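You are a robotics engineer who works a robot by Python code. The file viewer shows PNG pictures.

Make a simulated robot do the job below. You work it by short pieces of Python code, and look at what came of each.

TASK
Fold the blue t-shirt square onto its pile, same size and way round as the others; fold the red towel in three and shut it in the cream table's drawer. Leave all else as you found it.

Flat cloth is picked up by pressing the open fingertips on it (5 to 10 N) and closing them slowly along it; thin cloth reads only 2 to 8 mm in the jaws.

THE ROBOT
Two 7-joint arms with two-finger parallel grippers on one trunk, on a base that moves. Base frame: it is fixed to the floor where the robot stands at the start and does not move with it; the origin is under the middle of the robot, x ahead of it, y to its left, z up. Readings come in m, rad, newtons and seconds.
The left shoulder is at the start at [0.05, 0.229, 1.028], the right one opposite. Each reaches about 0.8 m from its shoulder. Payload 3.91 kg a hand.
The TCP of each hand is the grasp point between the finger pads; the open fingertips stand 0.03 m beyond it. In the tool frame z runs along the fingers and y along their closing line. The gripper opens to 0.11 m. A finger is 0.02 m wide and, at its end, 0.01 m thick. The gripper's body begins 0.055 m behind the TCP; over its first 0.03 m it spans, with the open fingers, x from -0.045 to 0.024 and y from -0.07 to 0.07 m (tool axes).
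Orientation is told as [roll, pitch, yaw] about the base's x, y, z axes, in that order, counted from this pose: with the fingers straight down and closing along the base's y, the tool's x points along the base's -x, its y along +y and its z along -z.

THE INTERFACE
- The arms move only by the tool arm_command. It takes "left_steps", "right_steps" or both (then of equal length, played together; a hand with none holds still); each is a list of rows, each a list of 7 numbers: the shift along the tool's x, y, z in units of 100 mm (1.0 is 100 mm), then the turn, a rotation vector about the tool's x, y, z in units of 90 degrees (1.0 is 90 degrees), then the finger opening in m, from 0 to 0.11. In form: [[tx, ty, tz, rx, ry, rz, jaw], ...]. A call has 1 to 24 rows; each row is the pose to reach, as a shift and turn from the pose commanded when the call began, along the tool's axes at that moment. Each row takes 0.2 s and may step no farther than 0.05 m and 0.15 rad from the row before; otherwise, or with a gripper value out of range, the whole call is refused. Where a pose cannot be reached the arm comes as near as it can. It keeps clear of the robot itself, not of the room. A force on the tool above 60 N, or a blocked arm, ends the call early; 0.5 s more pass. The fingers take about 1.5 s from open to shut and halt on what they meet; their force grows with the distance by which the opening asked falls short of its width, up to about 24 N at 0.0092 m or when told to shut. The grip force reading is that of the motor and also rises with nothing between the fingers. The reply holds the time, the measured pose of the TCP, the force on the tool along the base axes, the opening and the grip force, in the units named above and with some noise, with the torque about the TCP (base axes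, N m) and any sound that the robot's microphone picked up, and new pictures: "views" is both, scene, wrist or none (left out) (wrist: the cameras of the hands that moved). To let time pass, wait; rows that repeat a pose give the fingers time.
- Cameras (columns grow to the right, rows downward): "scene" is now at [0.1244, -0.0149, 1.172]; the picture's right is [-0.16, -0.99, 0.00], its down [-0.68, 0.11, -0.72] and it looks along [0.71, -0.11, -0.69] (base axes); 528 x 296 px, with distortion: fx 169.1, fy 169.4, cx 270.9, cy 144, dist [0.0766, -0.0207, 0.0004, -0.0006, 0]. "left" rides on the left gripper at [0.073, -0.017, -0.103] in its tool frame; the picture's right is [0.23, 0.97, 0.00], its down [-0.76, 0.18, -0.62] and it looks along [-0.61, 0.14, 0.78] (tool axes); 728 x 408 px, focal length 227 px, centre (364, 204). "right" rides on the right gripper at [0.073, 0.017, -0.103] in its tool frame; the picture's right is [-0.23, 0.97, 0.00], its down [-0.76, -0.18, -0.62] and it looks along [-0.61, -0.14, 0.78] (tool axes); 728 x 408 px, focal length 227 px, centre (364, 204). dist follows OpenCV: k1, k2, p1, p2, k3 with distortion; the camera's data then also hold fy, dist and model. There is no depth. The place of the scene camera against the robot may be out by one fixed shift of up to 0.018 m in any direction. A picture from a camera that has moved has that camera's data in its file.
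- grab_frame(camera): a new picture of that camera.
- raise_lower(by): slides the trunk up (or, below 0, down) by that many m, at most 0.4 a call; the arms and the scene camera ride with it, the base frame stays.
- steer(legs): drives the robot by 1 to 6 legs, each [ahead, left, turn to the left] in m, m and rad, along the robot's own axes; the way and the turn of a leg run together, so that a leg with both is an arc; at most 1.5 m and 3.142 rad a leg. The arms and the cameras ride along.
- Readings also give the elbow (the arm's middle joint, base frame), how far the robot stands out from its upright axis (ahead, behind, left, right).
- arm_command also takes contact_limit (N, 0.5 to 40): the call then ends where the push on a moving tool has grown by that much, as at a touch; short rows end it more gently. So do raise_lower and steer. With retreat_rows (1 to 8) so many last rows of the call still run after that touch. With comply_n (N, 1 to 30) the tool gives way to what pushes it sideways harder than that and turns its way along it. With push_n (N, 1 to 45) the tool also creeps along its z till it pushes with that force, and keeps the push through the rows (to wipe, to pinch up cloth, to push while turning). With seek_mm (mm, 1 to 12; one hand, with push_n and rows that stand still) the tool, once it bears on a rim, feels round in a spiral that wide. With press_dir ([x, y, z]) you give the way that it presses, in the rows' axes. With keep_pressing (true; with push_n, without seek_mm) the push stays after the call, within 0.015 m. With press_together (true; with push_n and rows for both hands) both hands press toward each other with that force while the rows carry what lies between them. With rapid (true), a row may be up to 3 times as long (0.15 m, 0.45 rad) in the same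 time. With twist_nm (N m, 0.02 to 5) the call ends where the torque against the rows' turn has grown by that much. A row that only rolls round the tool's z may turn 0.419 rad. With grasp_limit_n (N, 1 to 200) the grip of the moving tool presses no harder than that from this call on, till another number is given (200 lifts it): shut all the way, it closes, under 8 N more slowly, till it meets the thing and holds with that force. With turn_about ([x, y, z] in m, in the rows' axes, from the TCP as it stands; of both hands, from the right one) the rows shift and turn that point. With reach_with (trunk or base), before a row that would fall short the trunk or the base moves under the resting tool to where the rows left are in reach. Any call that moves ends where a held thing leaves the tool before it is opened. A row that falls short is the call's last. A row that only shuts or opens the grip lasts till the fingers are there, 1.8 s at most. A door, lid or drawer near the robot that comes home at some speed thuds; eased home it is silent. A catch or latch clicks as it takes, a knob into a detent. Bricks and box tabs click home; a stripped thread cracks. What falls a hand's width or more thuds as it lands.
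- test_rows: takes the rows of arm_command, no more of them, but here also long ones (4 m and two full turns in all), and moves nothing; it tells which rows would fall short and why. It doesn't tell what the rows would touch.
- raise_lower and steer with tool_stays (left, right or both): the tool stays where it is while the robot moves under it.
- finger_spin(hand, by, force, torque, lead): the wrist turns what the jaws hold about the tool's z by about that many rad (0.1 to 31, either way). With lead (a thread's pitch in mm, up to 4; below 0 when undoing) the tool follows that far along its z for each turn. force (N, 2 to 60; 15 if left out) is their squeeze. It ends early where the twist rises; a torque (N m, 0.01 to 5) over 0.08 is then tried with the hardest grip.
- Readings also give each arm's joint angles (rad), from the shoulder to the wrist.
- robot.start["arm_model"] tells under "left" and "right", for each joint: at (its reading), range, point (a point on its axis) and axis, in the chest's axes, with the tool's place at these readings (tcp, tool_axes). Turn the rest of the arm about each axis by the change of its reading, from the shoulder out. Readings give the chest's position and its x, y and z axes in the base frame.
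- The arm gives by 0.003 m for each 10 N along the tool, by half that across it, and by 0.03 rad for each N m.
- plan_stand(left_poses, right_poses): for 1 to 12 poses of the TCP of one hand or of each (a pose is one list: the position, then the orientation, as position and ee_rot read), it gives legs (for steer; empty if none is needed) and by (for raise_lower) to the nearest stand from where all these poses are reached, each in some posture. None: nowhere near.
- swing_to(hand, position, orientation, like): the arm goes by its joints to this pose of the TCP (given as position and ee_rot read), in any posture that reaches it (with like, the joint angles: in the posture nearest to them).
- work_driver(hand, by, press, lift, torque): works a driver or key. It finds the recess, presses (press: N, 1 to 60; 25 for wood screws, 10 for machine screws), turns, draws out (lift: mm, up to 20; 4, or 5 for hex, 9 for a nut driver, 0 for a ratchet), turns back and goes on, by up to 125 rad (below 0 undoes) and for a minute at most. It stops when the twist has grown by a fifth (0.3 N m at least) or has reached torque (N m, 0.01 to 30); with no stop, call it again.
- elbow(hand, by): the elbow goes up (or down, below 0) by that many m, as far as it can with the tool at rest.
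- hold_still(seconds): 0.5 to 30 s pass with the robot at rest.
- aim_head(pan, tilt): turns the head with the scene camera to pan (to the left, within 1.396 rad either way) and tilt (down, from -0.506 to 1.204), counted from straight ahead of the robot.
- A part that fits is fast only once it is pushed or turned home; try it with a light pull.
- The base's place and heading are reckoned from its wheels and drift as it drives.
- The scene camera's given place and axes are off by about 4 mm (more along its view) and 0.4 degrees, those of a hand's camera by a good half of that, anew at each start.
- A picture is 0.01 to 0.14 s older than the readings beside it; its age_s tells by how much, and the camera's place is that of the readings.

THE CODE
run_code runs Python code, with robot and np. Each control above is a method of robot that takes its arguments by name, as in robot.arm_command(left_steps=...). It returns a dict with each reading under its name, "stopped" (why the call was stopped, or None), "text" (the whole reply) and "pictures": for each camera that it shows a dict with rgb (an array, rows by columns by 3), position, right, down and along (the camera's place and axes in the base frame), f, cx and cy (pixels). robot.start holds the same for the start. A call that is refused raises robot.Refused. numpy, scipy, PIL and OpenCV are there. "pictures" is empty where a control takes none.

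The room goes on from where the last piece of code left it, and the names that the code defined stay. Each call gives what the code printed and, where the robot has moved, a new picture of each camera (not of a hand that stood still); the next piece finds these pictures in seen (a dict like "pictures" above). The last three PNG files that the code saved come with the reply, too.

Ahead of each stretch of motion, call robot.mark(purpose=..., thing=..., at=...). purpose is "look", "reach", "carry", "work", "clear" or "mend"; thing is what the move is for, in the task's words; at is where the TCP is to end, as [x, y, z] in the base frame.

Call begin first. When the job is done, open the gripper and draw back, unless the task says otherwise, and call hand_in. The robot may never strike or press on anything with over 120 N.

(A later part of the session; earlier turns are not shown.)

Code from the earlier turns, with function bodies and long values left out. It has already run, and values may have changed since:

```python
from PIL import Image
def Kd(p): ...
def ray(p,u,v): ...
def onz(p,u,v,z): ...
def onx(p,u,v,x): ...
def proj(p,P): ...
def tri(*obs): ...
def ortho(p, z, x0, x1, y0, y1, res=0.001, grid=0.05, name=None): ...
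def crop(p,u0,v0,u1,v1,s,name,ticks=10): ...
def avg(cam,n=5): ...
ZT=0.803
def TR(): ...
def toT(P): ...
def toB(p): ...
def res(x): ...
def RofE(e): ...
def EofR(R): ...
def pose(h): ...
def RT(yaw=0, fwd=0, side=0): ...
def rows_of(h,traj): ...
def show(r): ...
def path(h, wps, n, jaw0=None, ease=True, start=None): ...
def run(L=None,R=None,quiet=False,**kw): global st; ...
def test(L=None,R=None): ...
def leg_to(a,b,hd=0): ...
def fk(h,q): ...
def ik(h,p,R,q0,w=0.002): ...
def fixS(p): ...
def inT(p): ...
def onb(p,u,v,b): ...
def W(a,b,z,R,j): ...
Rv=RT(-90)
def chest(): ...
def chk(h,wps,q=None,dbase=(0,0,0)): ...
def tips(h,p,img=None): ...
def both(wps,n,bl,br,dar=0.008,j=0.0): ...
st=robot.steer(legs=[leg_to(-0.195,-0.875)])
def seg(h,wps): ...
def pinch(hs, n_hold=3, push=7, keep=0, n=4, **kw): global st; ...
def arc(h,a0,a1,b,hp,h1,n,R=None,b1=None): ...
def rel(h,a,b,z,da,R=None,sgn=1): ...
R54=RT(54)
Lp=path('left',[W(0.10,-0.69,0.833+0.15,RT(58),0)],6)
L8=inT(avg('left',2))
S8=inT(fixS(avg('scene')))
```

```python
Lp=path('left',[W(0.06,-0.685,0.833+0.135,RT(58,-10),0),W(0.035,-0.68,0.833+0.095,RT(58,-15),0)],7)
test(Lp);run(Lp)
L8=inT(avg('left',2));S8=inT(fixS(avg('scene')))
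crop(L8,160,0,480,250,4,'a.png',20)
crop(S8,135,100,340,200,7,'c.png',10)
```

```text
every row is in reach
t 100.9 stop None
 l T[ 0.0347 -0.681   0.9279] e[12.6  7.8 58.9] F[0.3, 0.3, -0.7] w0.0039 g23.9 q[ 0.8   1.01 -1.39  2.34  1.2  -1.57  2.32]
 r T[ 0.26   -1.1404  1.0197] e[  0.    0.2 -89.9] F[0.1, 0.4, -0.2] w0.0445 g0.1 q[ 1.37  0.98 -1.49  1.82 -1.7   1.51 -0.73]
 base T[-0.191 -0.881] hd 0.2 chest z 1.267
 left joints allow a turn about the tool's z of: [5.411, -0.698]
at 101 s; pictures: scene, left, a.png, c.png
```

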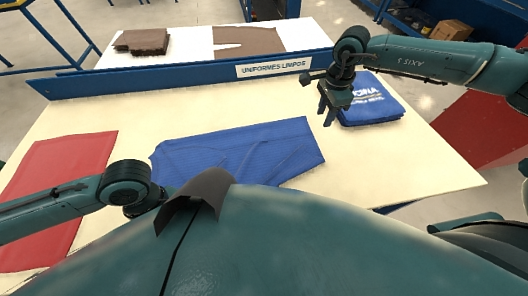

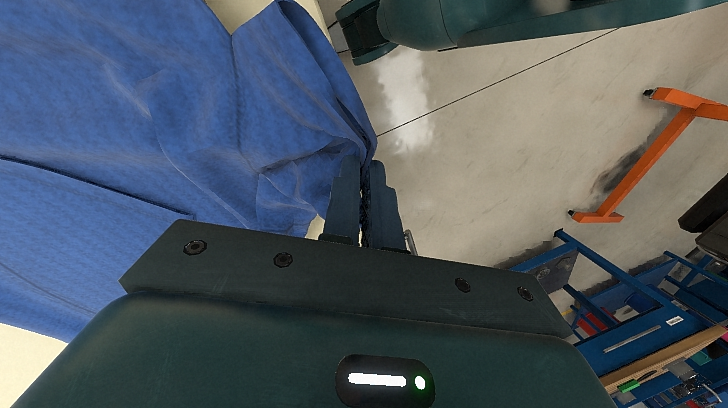

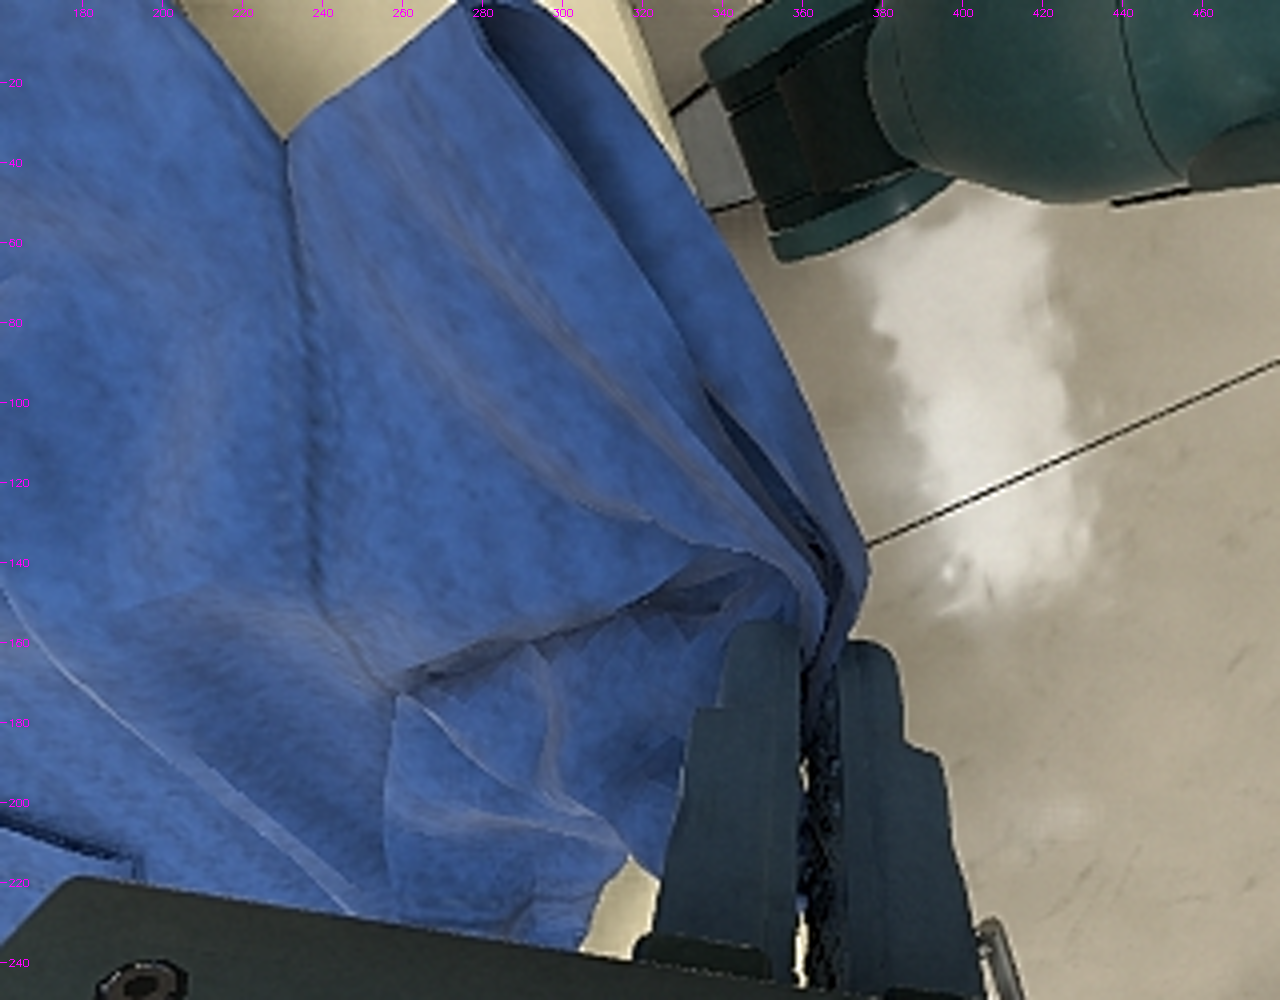

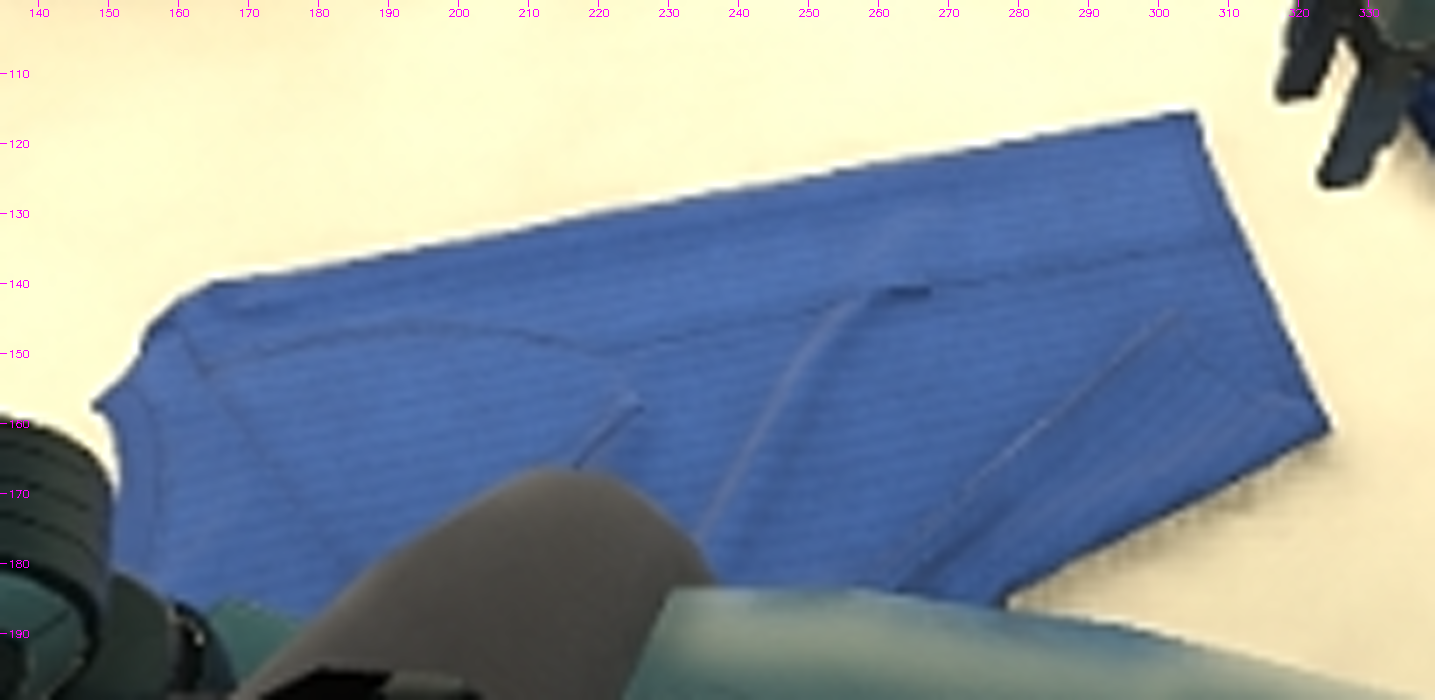

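```python
R8=inT(avg('right',2))
ortho(S8,ZT+.004,0.0,0.55,-1.3,-0.4,res=0.0007,grid=0.05,name='b.png');
a=ortho(L8,ZT+.006,-0.05,0.55,-0.9,-0.45,res=0.0006,grid=0.05)
b=ortho(R8,ZT+.004,-0.05,0.55,-1.3,-0.95,res=0.0006,grid=0.05)
Image.fromarray(np.hstack([a,b])).save('a.png')
```

```text
at 101 s; pictures: b.png, a.png
```

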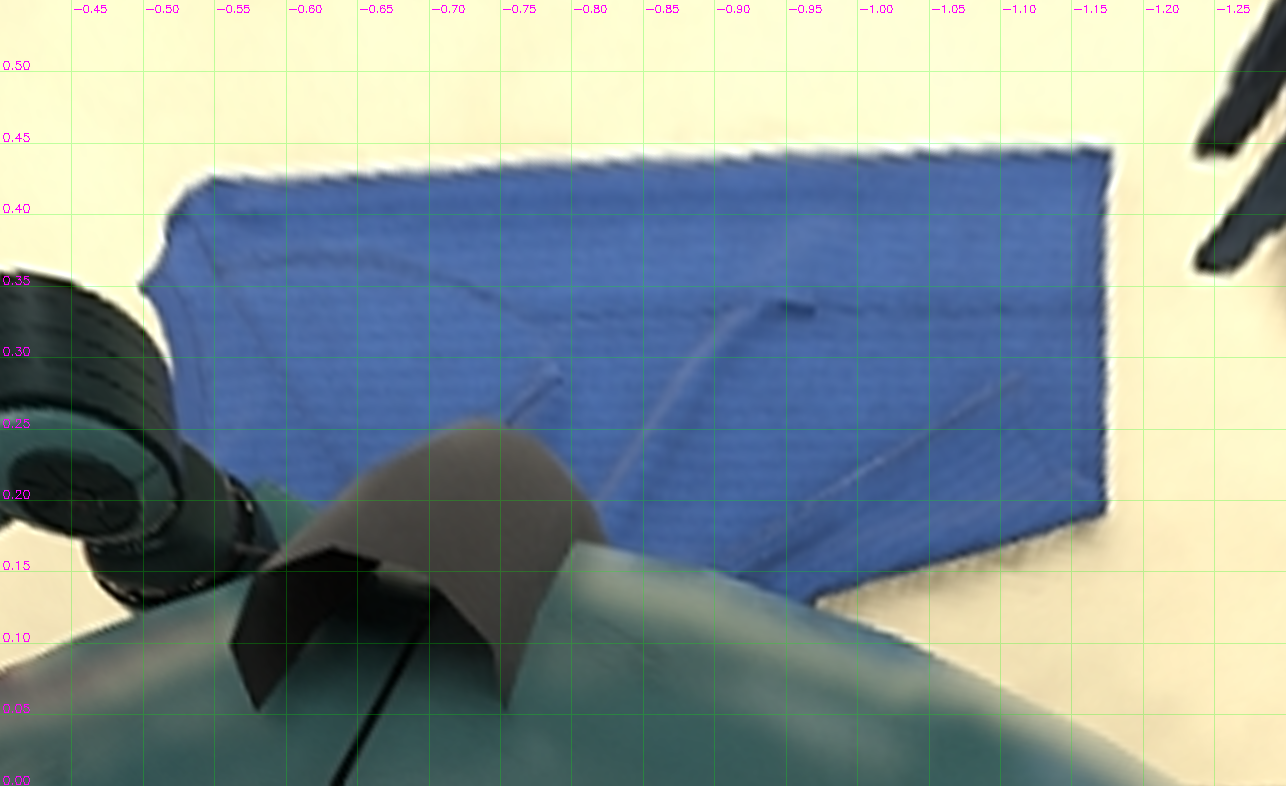

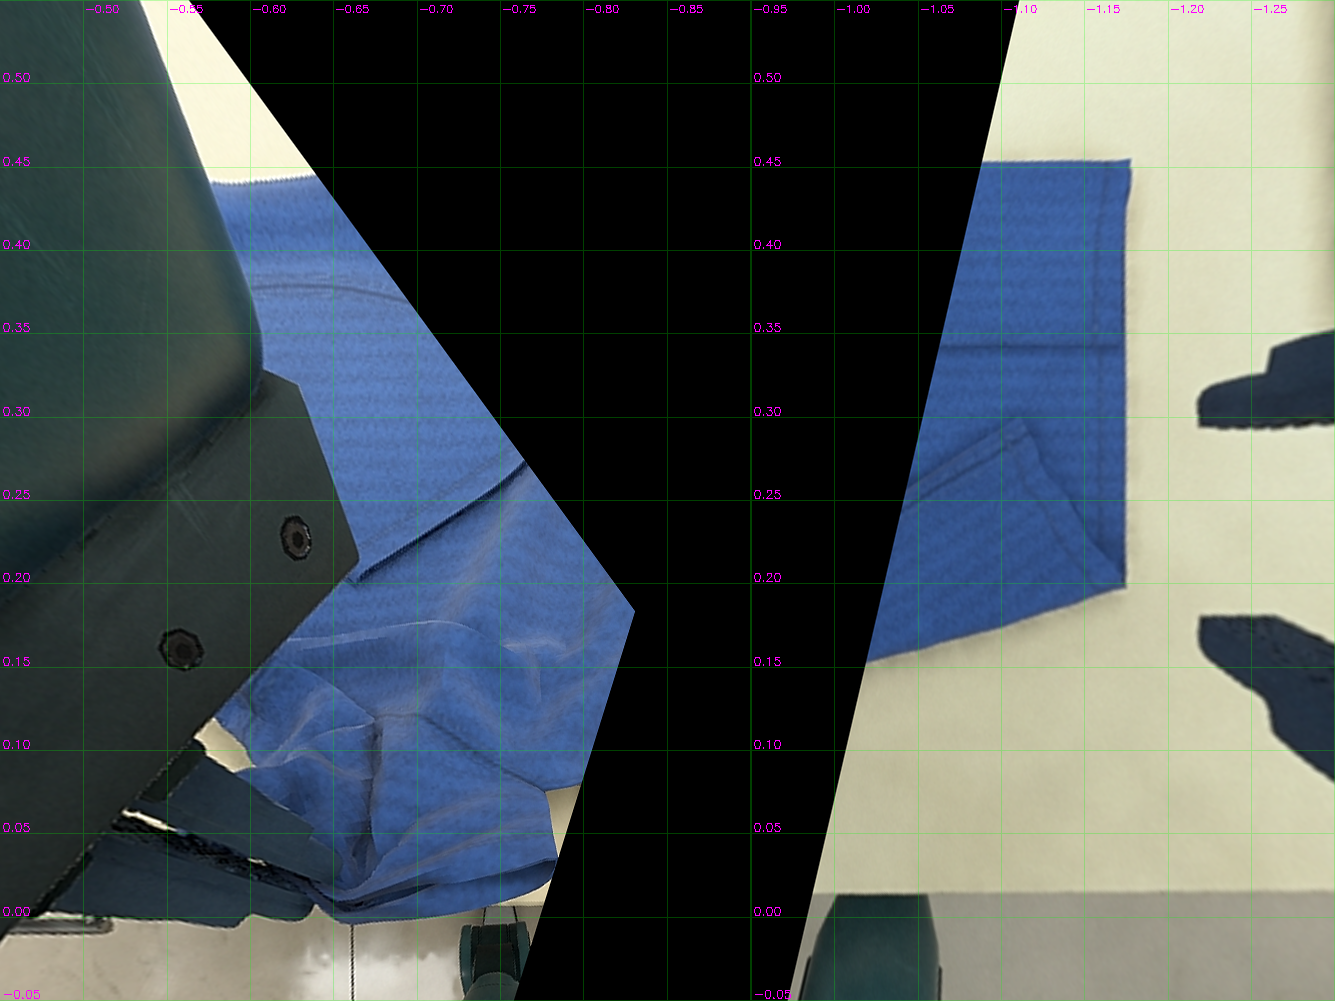

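```python
robot.mark(purpose="mend",thing="blue t-shirt",at=toB([0.428,-1.153,0.84]).round(3).tolist())
Rq=RT(58,-15)
Lp=seg('left',[((0.03,-0.68,0.91),Rq,0.0),((0.025,-0.68,0.895),Rq,0.025),((0.025,-0.68,0.895),Rq,0.04),((0.027,-0.68,0.91),Rq,0.04),((0.035,-0.68,0.94),Rq,0.04)])
run(Lp)
Lp=path('left',[W(0.16,-0.62,1.02,RT(0),0.04),W(0.36,-0.56,1.0,Rv,0.04)],22)
Rp=path('right',[W(0.39,-1.15,1.0,Rv,0.04)],22)
test(Lp,Rp);run(Lp,Rp)
st=robot.raise_lower(by=-0.085);show(st)
L9=inT(avg('left',2));R9=inT(avg('right',2))
a=ortho(L9,ZT+.006,0.0,0.55,-0.9,-0.45,res=0.0006,grid=0.05)
b=ortho(R9,ZT+.006,0.0,0.55,-1.3,-0.95,res=0.0006,grid=0.05)
Image.fromarray(np.hstack([a,b])).save('a.png')
```

```text
t 102.6 stop None
 l T[ 0.0355 -0.6793  0.9402] e[12.7  7.8 59. ] F[-0.1, 0.8, -0.5] w0.0405 g0.0 q[ 0.8   1.02 -1.35  2.36  1.23 -1.6   2.32]
 r T[ 0.2599 -1.1403  1.0196] e[ -0.1   0.2 -89.9] F[0.0, 0.3, 0.0] w0.0445 g0.1 q[ 1.37  0.98 -1.5   1.82 -1.7   1.51 -0.73]
 base T[-0.191 -0.881] hd 0.2 chest z 1.267
 left joints allow a turn about the tool's z of: [5.411, -0.698]
every row is in reach
t 107.5 stop None
 l T[ 0.3604 -0.5614  0.9987] e[ -0.4  -0.2 -90.2] F[0.0, 0.3, 0.1] w0.0405 g0.0 q[ 1.26  0.77 -1.3   1.26  1.35 -1.55 -1.12]
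 r T[ 0.3905 -1.1503  1.0006] e[  0.2   0.2 -89.9] F[0.3, 0.1, 0.1] w0.0415 g0.1 q[ 1.39  0.64 -1.51  1.13 -1.68  1.47 -1.08]
 base T[-0.191 -0.881] hd 0.2 chest z 1.267
 left joints allow a turn about the tool's z of: [1.745, -4.189] | right joints allow a turn about the tool's z of: [4.014, -1.92]
t 109.0 stop None
 l T[ 0.3602 -0.5611  0.915 ] e[ -0.2  -0.2 -90. ] F[-0.1, -0.4, 0.0] w0.0405 g0.1 q[ 1.27  0.78 -1.32  1.26  1.36 -1.54 -1.11]
 r T[ 0.3898 -1.1505  0.9166] e[  0.2   0.2 -89.9] F[0.3, 0.1, -0.1] w0.0415 g0.0 q[ 1.4   0.64 -1.51  1.13 -1.68  1.46 -1.08]
 base T[-0.191 -0.881] hd 0.2 chest z 1.183
at 109 s; pictures: scene, right, left, a.png
```

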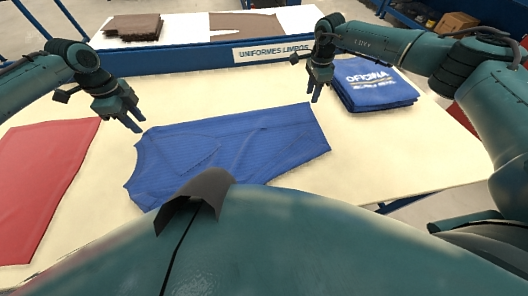

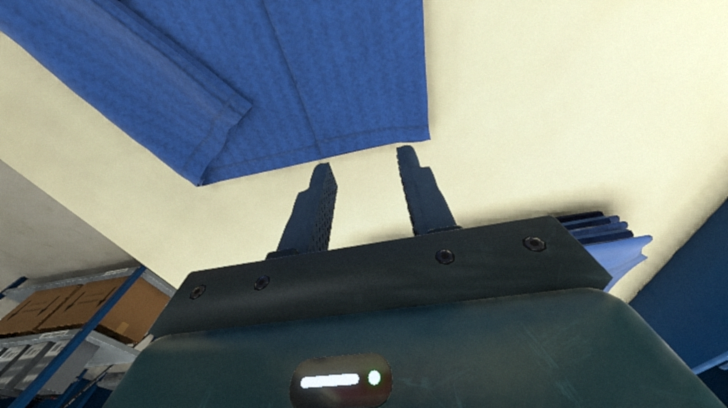

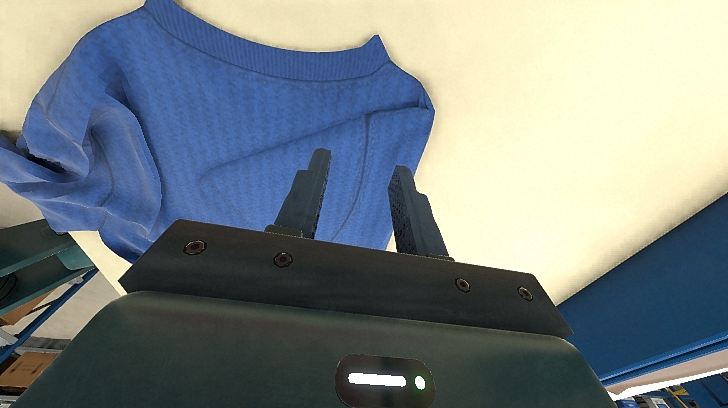

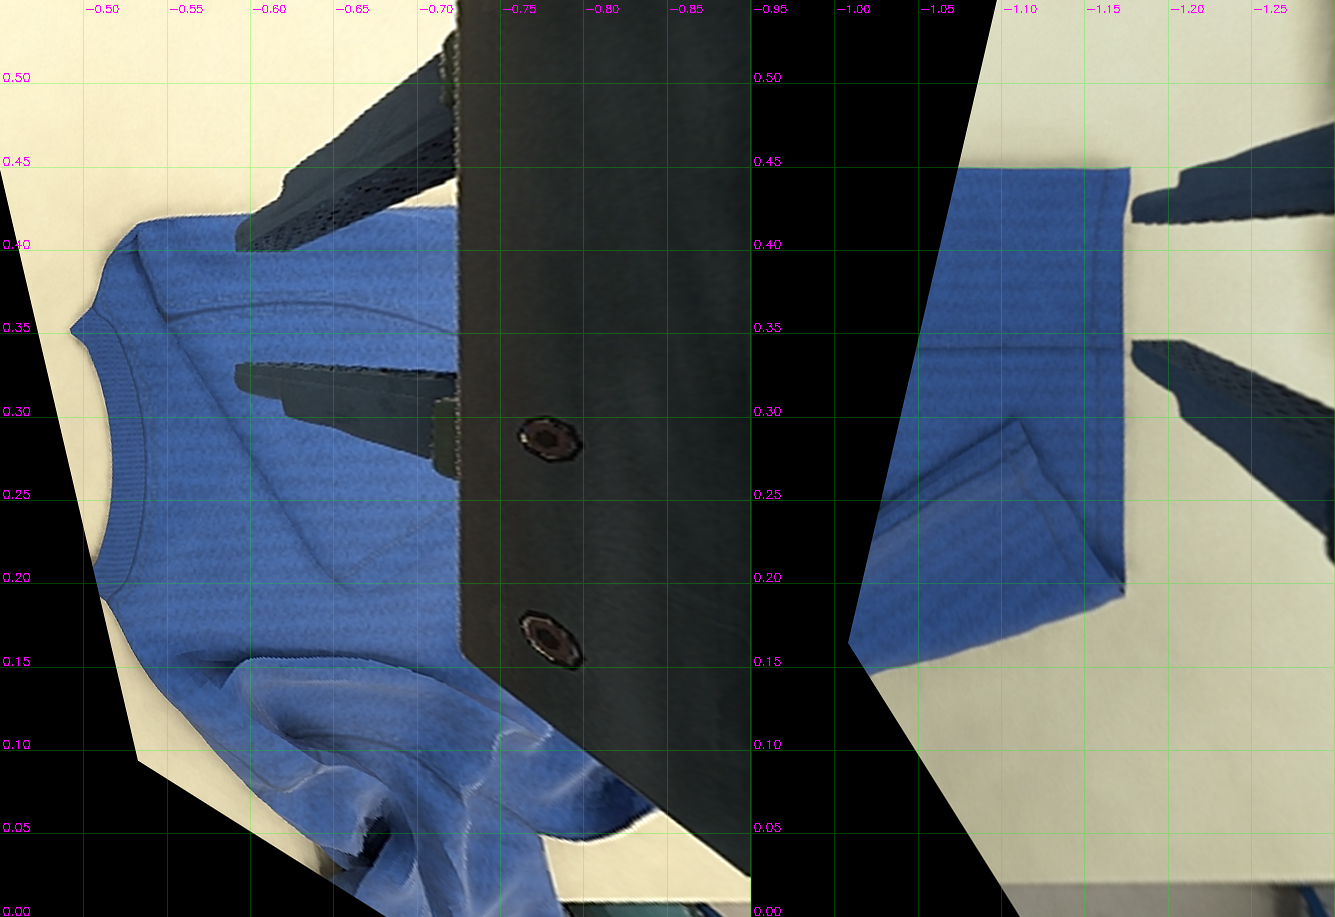

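```python
Lp=path('left',[W(0.394,-0.557,0.865,Rv,0.04),W(0.395,-0.557,0.846,Rv,0.04)],6)
Rp=path('right',[W(0.423,-1.155,0.865,Rv,0.04),W(0.424,-1.155,0.845,Rv,0.04)],6)
test(Lp,Rp);run(Lp,Rp)
pinch(['left','right'],n_hold=4,keep=0)
L9=inT(avg('left',2));R9=inT(avg('right',2))
a=crop(L9,240,40,500,240,3,'a.png',20);b=crop(R9,240,40,500,240,3,'a.png',20)
Image.fromarray(np.hstack([a,b])).save('a.png')
```

```text
every row is in reach
t 110.6 stop None
 l T[ 0.3947 -0.5569  0.8442] e[  0.1   0.1 -90. ] F[0.0, 0.1, -0.1] w0.0405 g0.0 q[ 1.19  0.61 -1.33  0.93  1.31 -1.4  -1.27]
 r T[ 0.4236 -1.1548  0.8435] e[ -0.1  -0.3 -90. ] F[0.4, 0.3, -0.4] w0.0415 g0.1 q[ 1.3   0.44 -1.52  0.72 -1.69  1.34 -1.28]
 base T[-0.191 -0.881] hd 0.2 chest z 1.183
 left joints allow a turn about the tool's z of: [1.745, -4.363] | right joints allow a turn about the tool's z of: [4.189, -1.571]
t 118.4 stop None
 l T[ 0.395  -0.5577  0.8352] e[  0.1   0.2 -90. ] F[-1.1, 0.4, 7.0] w0.0087 g7.0 q[ 1.18  0.59 -1.33  0.9   1.3  -1.39 -1.28]
 r T[ 0.424  -1.1547  0.8346] e[  0.2  -0.2 -90.2] F[1.0, -0.4, 6.9] w0.0082 g7.2 q[ 1.28  0.42 -1.52  0.68 -1.69  1.32 -1.29]
 base T[-0.191 -0.881] hd 0.2 chest z 1.183
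 left joints allow a turn about the tool's z of: [1.745, -4.363] | right joints allow a turn about the tool's z of: [4.189, -1.571]
at 118 s; pictures: scene, right, left, a.png
```

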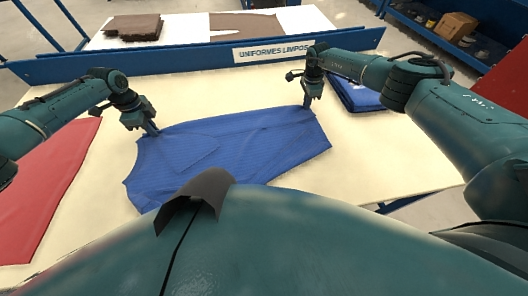

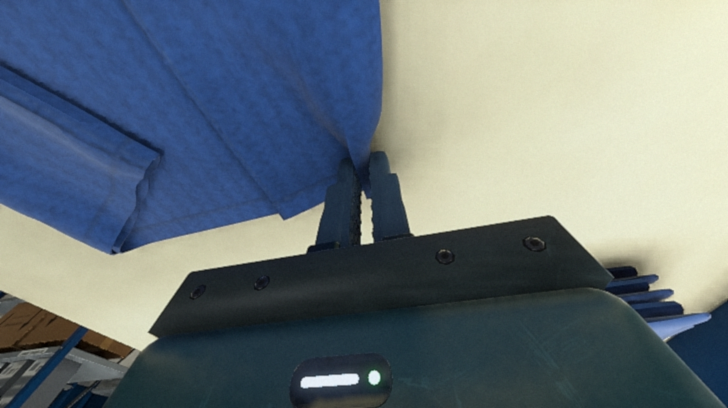

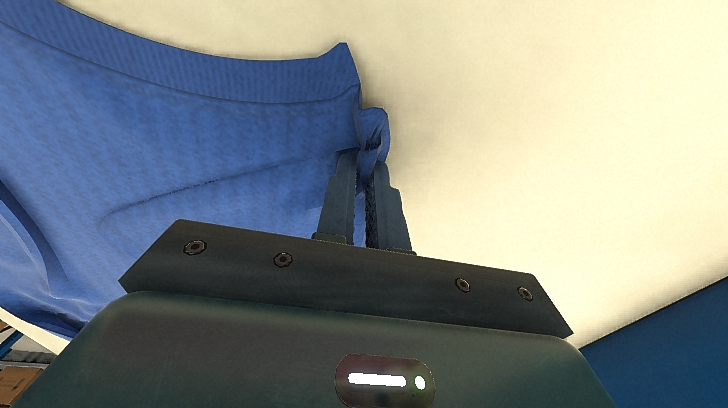

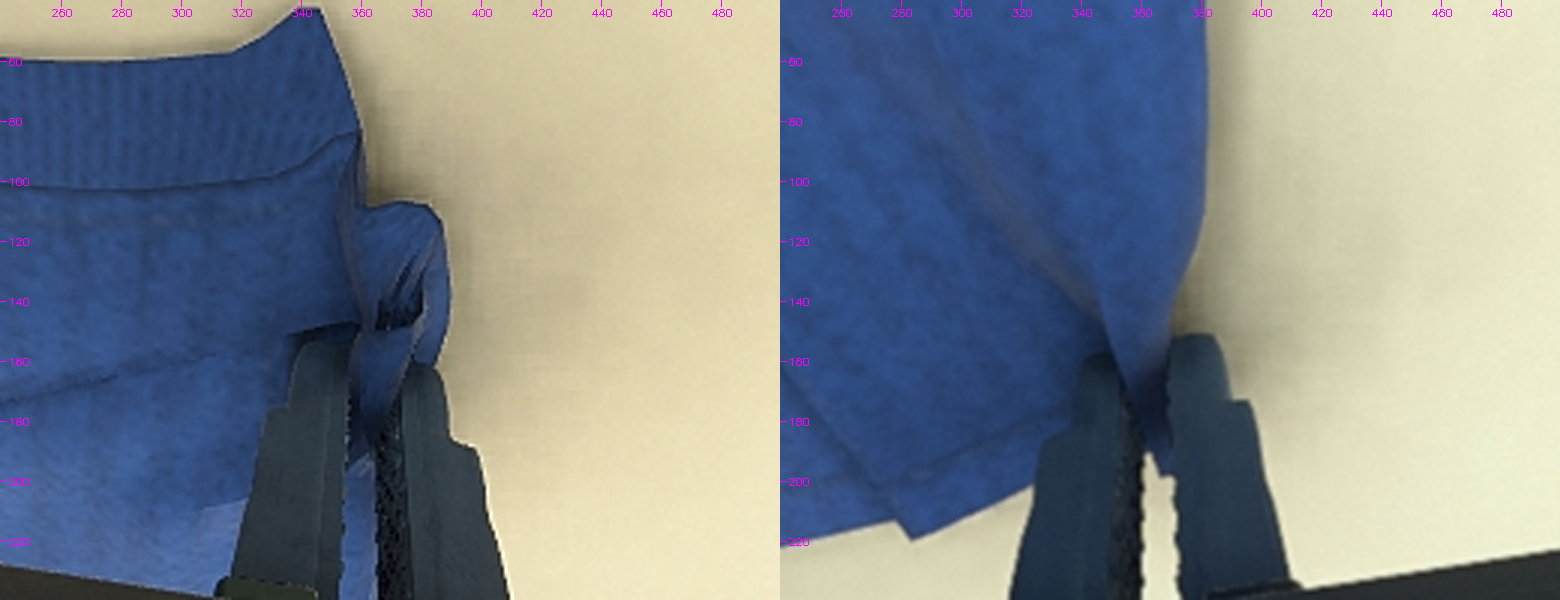

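```python
robot.mark(purpose="mend",thing="blue t-shirt",at=toB([0.21,-1.17,1.33]).round(3).tolist())
Lp=path('left',[W(0.39,-0.557,0.90,Rv,0),W(0.35,-0.555,1.08,RT(-90,10),0),W(0.26,-0.555,1.25,RT(-90,30),0),W(0.21,-0.555,1.335,RT(-90,42),0)],22)
Rp=path('right',[W(0.417,-1.157,0.90,Rv,0),W(0.365,-1.162,1.08,RT(-90,10),0),W(0.27,-1.164,1.25,RT(-90,30),0),W(0.218,-1.164,1.335,RT(-90,42),0)],22)
test(Lp,Rp);run(Lp,Rp)
S9=avg('scene');crop(S9,0,0,528,296,3,'a.png',20);
```

```text
every row is in reach
t 123.3 stop None
 l T[ 0.2102 -0.5527  1.3307] e[ 41.9   0.1 -90.2] F[-0.9, -2.3, 0.2] w0.0075 g4.4 q[ 2.02  1.15 -1.01  1.94  1.57 -1.89 -0.82]
 r T[ 0.2203 -1.164   1.3316] e[ 41.6   0.1 -90.2] F[1.3, 0.8, -0.8] w0.0070 g3.9 q[ 2.09  1.06 -1.11  1.94 -1.57  1.87 -0.71]
 base T[-0.191 -0.881] hd 0.2 chest z 1.183
 left joints allow a turn about the tool's z of: [2.094, -3.665] | right joints allow a turn about the tool's z of: [3.665, -2.269]
at 125 s; pictures: scene, right, left, a.png
```

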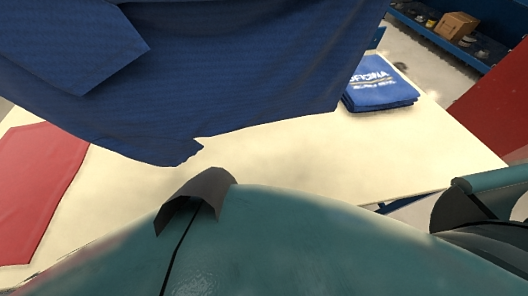

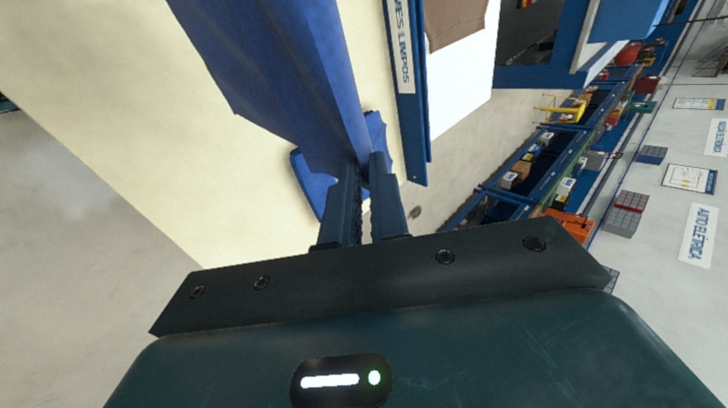

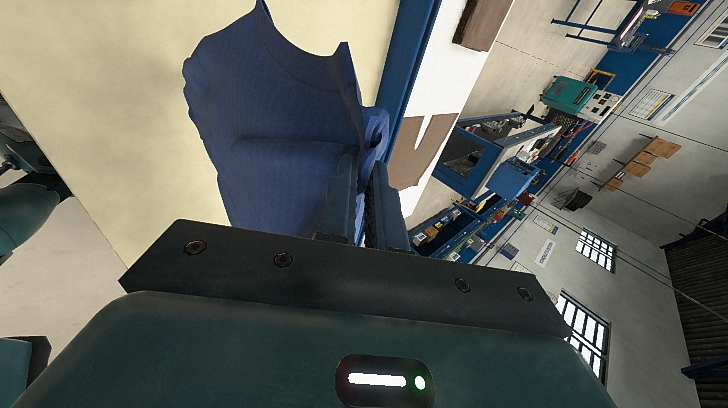

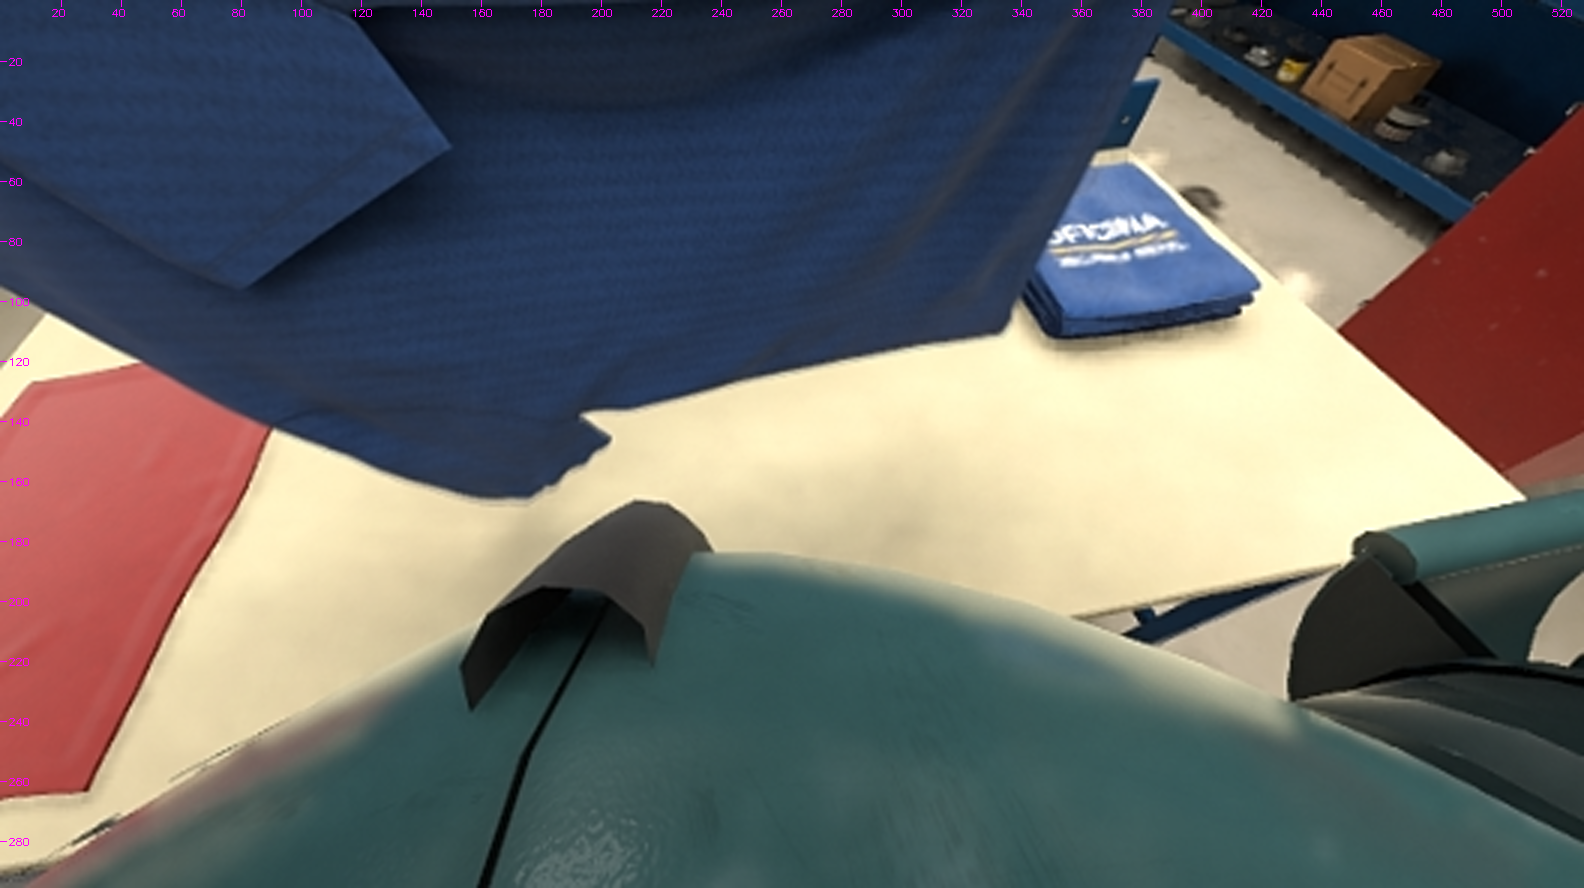

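```python
robot.mark(purpose="mend",thing="blue t-shirt",at=toB([0.44,-1.17,0.845]).round(3).tolist())
st=robot.steer(legs=[[-0.265,0,0]]);show(st)
BL,BR=-0.556,-1.164
Lp,Rp=both([(-0.05,1.2,RT(-90,25)),(-0.04,1.0,RT(-90,5))],14,BL,BR)
test(Lp,Rp);run(Lp,Rp)
```

```text
t 126.9 stop None
 l T[-0.0597 -0.5527  1.3303] e[ 41.9   0.1 -90.3] F[-1.3, -2.0, -0.1] w0.0075 g4.1 q[ 2.02  1.15 -1.01  1.94  1.57 -1.89 -0.82]
 r T[-0.051  -1.1642  1.3316] e[ 41.6   0.1 -90.3] F[0.7, 0.7, -0.7] w0.0070 g3.3 q[ 2.09  1.06 -1.11  1.94 -1.57  1.87 -0.71]
 base T[-0.459 -0.875] hd 0.1 chest z 1.183
every row is in reach
t 131.5 stop None
 l T[-0.0388 -0.5568  1.0015] e[  5.   -0.  -90.1] F[-0.5, -0.6, -0.7] w0.0071 g3.4 q[ 1.42  1.21 -1.36  1.98  1.49 -1.59 -0.81]
 r T[-0.031  -1.164   1.0002] e[  5.   -0.  -90.1] F[0.3, 0.7, -0.7] w0.0066 g2.6 q[ 1.51  1.12 -1.48  1.98 -1.64  1.56 -0.72]
 base T[-0.46  -0.875] hd 0.1 chest z 1.182
 left joints allow a turn about the tool's z of: [2.094, -3.84] | right joints allow a turn about the tool's z of: [3.665, -2.269]
at 132 s; pictures: scene, right, left
```

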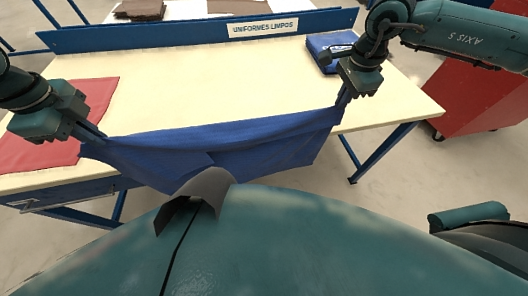

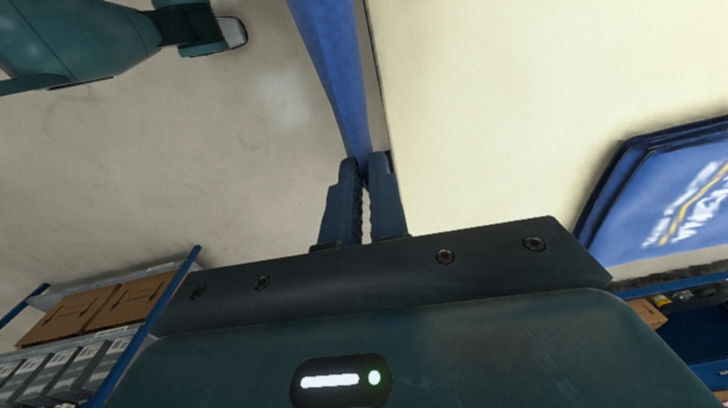

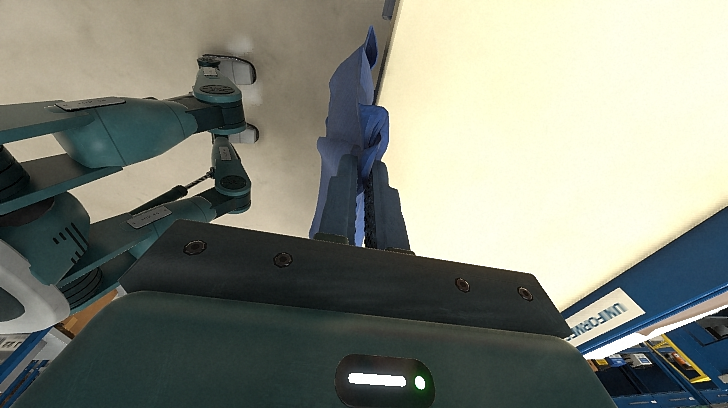

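```python
st=robot.steer(legs=[leg_to(-0.19,-0.875)]);show(st)
BL,BR=-0.5555,-1.165
Lp,Rp=both([(0.31,0.925,RT(-90,8)),(0.39,0.862,RT(-90,10)),(0.425,0.843,RT(-90,10))],12,BL,BR)
test(Lp,Rp);run(Lp,Rp)
```

```text
t 134.3 stop None
 l T[ 0.2382 -0.5517  1.0015] e[  5.    0.  -89.4] F[-0.5, -0.7, -0.7] w0.0071 g4.3 q[ 1.42  1.21 -1.36  1.98  1.49 -1.59 -0.81]
 r T[ 0.2536 -1.1589  1.0002] e[  5.    0.  -89.4] F[0.3, 0.9, -0.7] w0.0066 g3.5 q[ 1.51  1.12 -1.48  1.98 -1.64  1.56 -0.72]
 base T[-0.183 -0.878] hd 0.8 chest z 1.183
every row is in reach
t 138.6 stop None
 l T[ 0.425  -0.5548  0.8425] e[ 10.    0.1 -89.9] F[-0.8, -0.6, 0.2] w0.0073 g3.6 q[ 1.23  0.64 -1.45  1.    1.32 -1.19 -1.21]
 r T[ 0.4323 -1.1643  0.8424] e[  9.8  -0.3 -89.8] F[0.3, 0.3, 0.1] w0.0066 g3.5 q[ 1.27  0.62 -1.53  1.02 -1.79  1.17 -1.12]
 base T[-0.182 -0.878] hd 0.8 chest z 1.183
 left joints allow a turn about the tool's z of: [1.745, -4.189] | right joints allow a turn about the tool's z of: [4.189, -1.745]
at 139 s; pictures: scene, right, left
```

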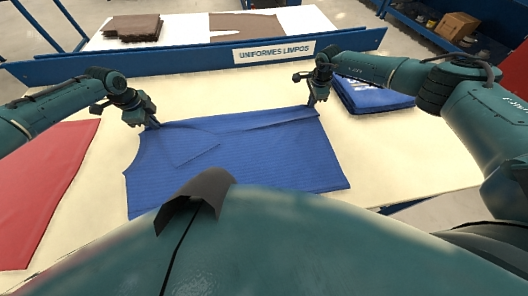

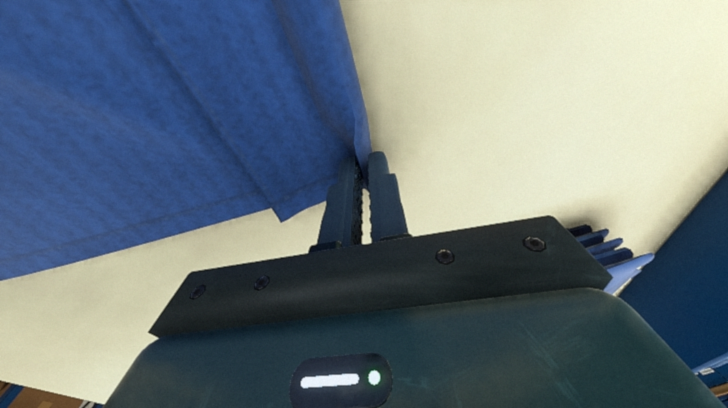

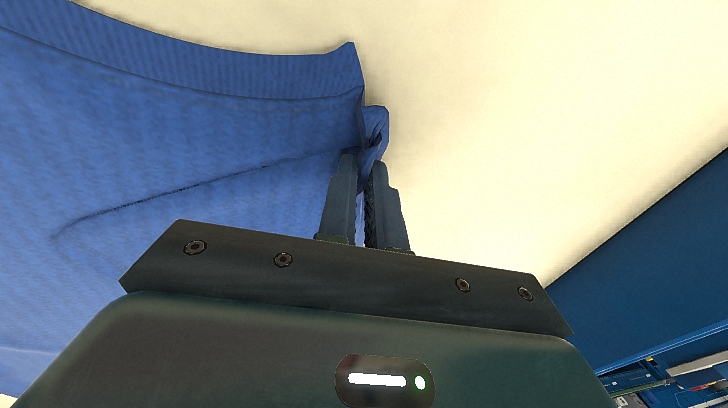

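```python
robot.mark(purpose="clear",thing="blue t-shirt",at=toB([0.45,-1.165,0.90]).round(3).tolist())
R10=RT(-90,10)
Lp=seg('left',[((0.428,BL,0.843),R10,0.018),((0.435,BL,0.844),R10,0.032),((0.443,BL,0.846),R10,0.046),((0.445,BL,0.848),R10,0.05),((0.445,BL,0.856),R10,0.05),((0.443,BL,0.875),R10,0.05),((0.438,BL,0.90),R10,0.05)])
Rp=[(p+TR()@[0.008,BR-BL,0],R,j) for p,R,j in Lp]
run(Lp,Rp)
L9=inT(avg('left',2));R9=inT(avg('right',2))
a=crop(L9,200,0,500,240,2.6,'a.png',20);b=crop(R9,200,0,500,240,2.6,'a.png',20)
Image.fromarray(np.hstack([a,b])).save('a.png')
S9=inT(fixS(avg('scene')))
ortho(S9,ZT+.004,0.0,0.55,-1.3,-0.4,res=0.0007,grid=0.05,name='b.png');
```

```text
t 140.9 stop None
 l T[ 0.4375 -0.5554  0.9003] e[ 10.    0.  -89.9] F[-0.6, 0.0, 0.4] w0.0502 g0.0 q[ 1.32  0.64 -1.4   1.    1.33 -1.31 -1.22]
 r T[ 0.4459 -1.1662  0.8998] e[ 10.1   0.3 -90.3] F[0.5, 0.2, -0.3] w0.0502 g0.1 q[ 1.36  0.63 -1.5   1.02 -1.76  1.28 -1.14]
 base T[-0.182 -0.878] hd 0.8 chest z 1.183
 left joints allow a turn about the tool's z of: [1.745, -4.189] | right joints allow a turn about the tool's z of: [4.189, -1.745]
at 141 s; pictures: scene, right, left, a.png, b.png
```

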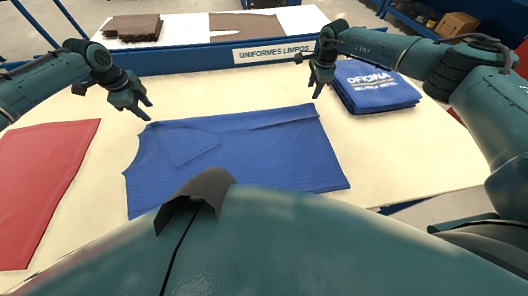

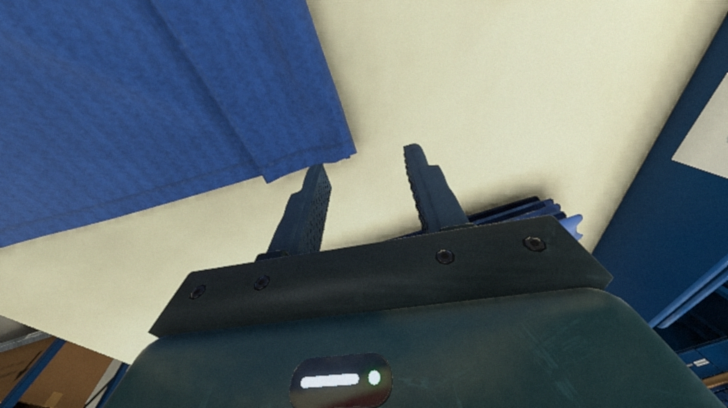

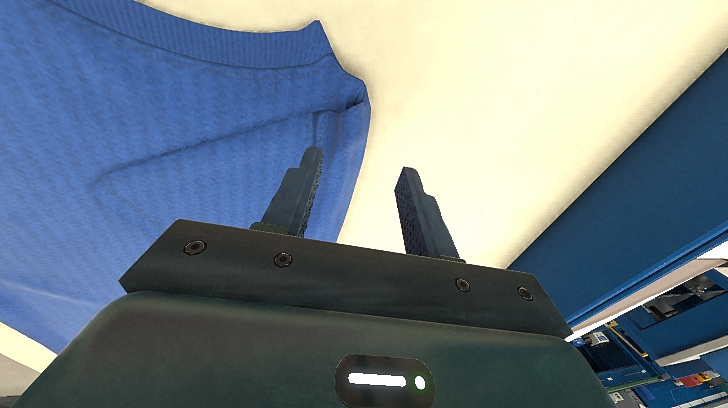

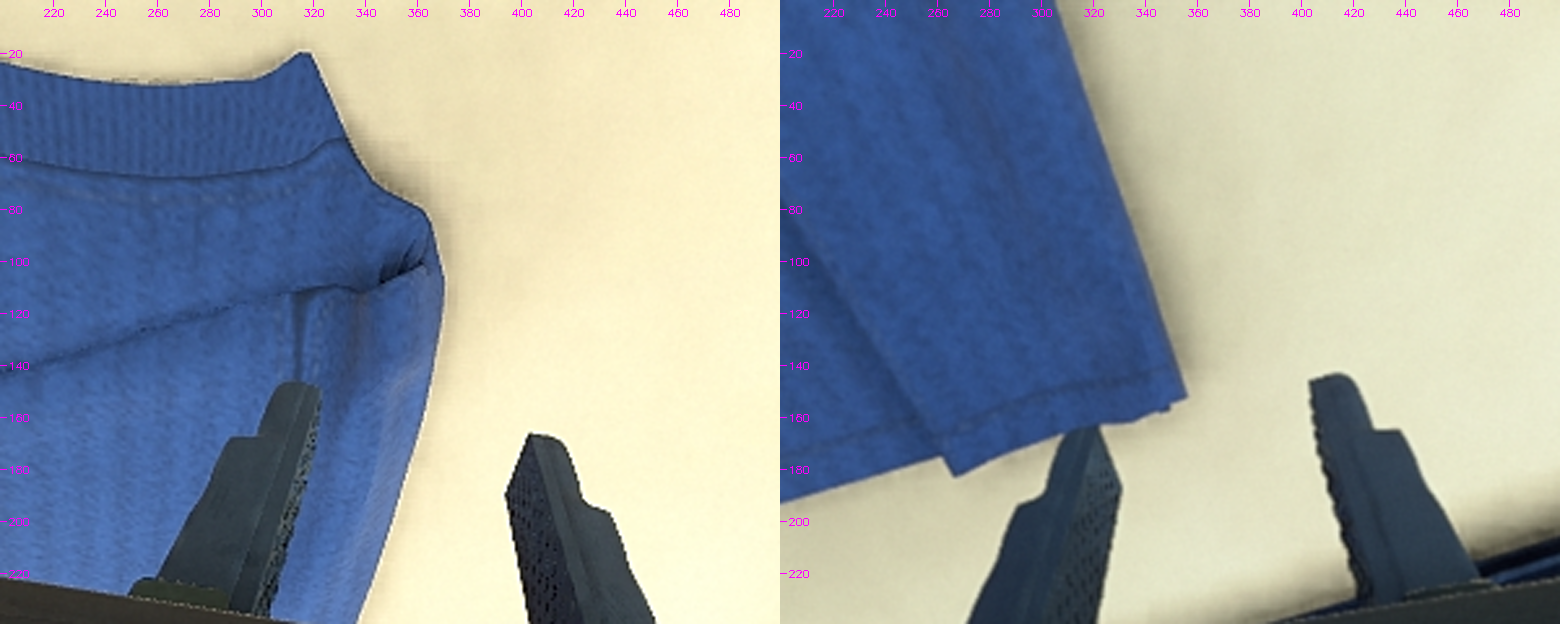

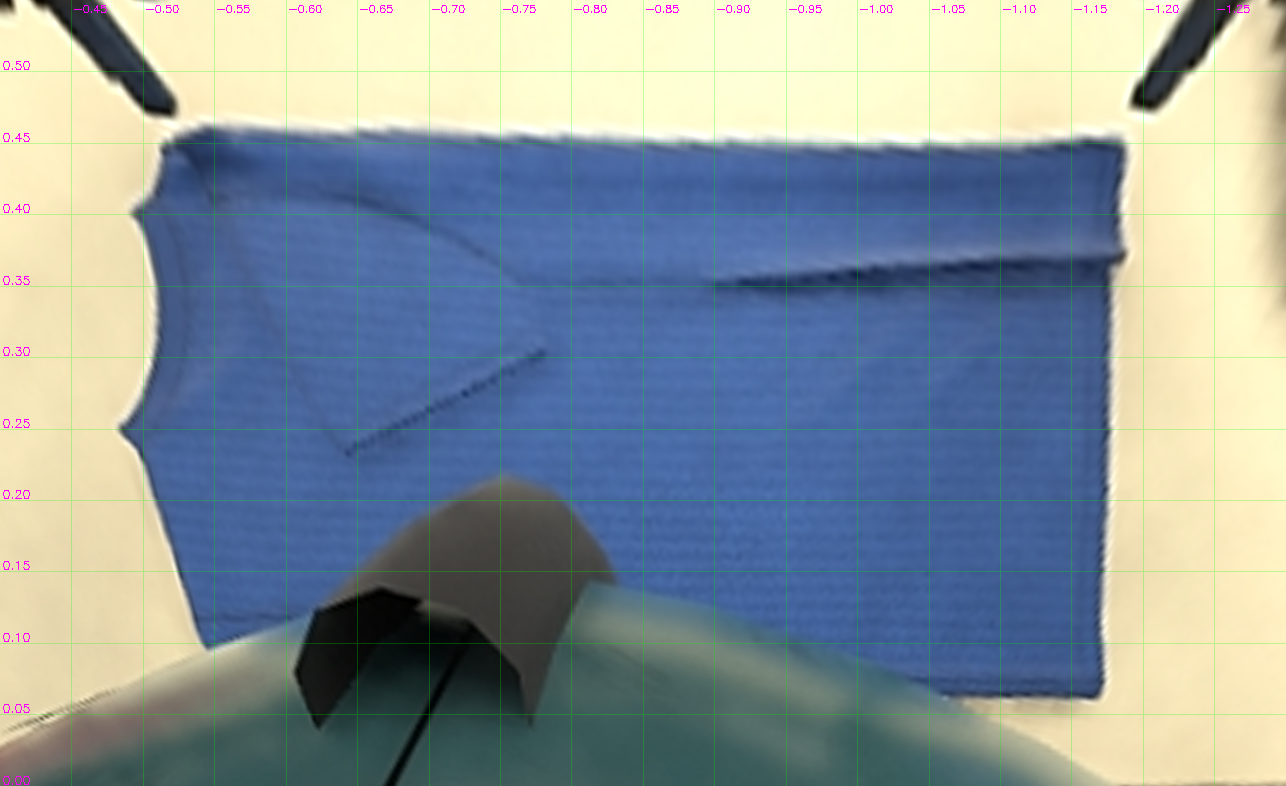

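```python
robot.mark(purpose="reach",thing="blue t-shirt",at=toB([0.11,-1.13,0.95]).round(3).tolist())
Lp=path('left',[W(0.36,-0.555,0.95,RT(-90,5),0.036),W(0.23,-0.56,0.96,Rv,0.036)],8)
Rp=path('right',[W(0.37,-1.15,0.95,RT(-90,5),0.036),W(0.25,-1.12,0.96,Rv,0.036)],8)
run(Lp,Rp)
st=robot.steer(legs=[[-0.11,0,0]]);show(st)
L9=inT(avg('left',2));R9=inT(avg('right',2));S9=inT(fixS(avg('scene')))
a=ortho(L9,ZT+.003,-0.05,0.5,-0.9,-0.45,res=0.0006,grid=0.025)
b=ortho(R9,ZT+.003,-0.05,0.5,-1.3,-0.95,res=0.0006,grid=0.025)
Image.fromarray(np.hstack([a,b])).save('a.png')
ortho(S9,ZT+.003,-0.05,0.55,-1.3,-0.4,res=0.0007,grid=0.05,name='b.png');
```

```text
t 143.0 stop None
 l T[ 0.2292 -0.5591  0.9591] e[  0.   0. -90.] F[0.4, 0.4, 0.2] w0.0350 g0.0 q[ 1.34  1.18 -1.41  1.95  1.47 -1.56 -0.81]
 r T[ 0.2494 -1.1197  0.9592] e[  0.4  -0.3 -90. ] F[0.5, -0.1, -0.5] w0.0352 g0.0 q[ 1.43  1.   -1.51  1.94 -1.67  1.55 -0.61]
 base T[-0.182 -0.878] hd 0.8 chest z 1.183
 left joints allow a turn about the tool's z of: [2.094, -3.84] | right joints allow a turn about the tool's z of: [3.491, -2.269]
t 144.4 stop None
 l T[ 0.1224 -0.563   0.9597] e[  0.    0.  -90.3] F[-0.1, 0.3, 0.0] w0.0350 g0.1 q[ 1.34  1.17 -1.41  1.95  1.47 -1.56 -0.81]
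 r T[ 0.1398 -1.1232  0.96  ] e[  0.1  -0.3 -90.2] F[0.2, 0.2, -0.1] w0.0352 g0.1 q[ 1.44  1.   -1.51  1.94 -1.66  1.55 -0.62]
 base T[-0.288 -0.878] hd 0.5 chest z 1.183
at 144 s; pictures: scene, right, left, a.png, b.png
```

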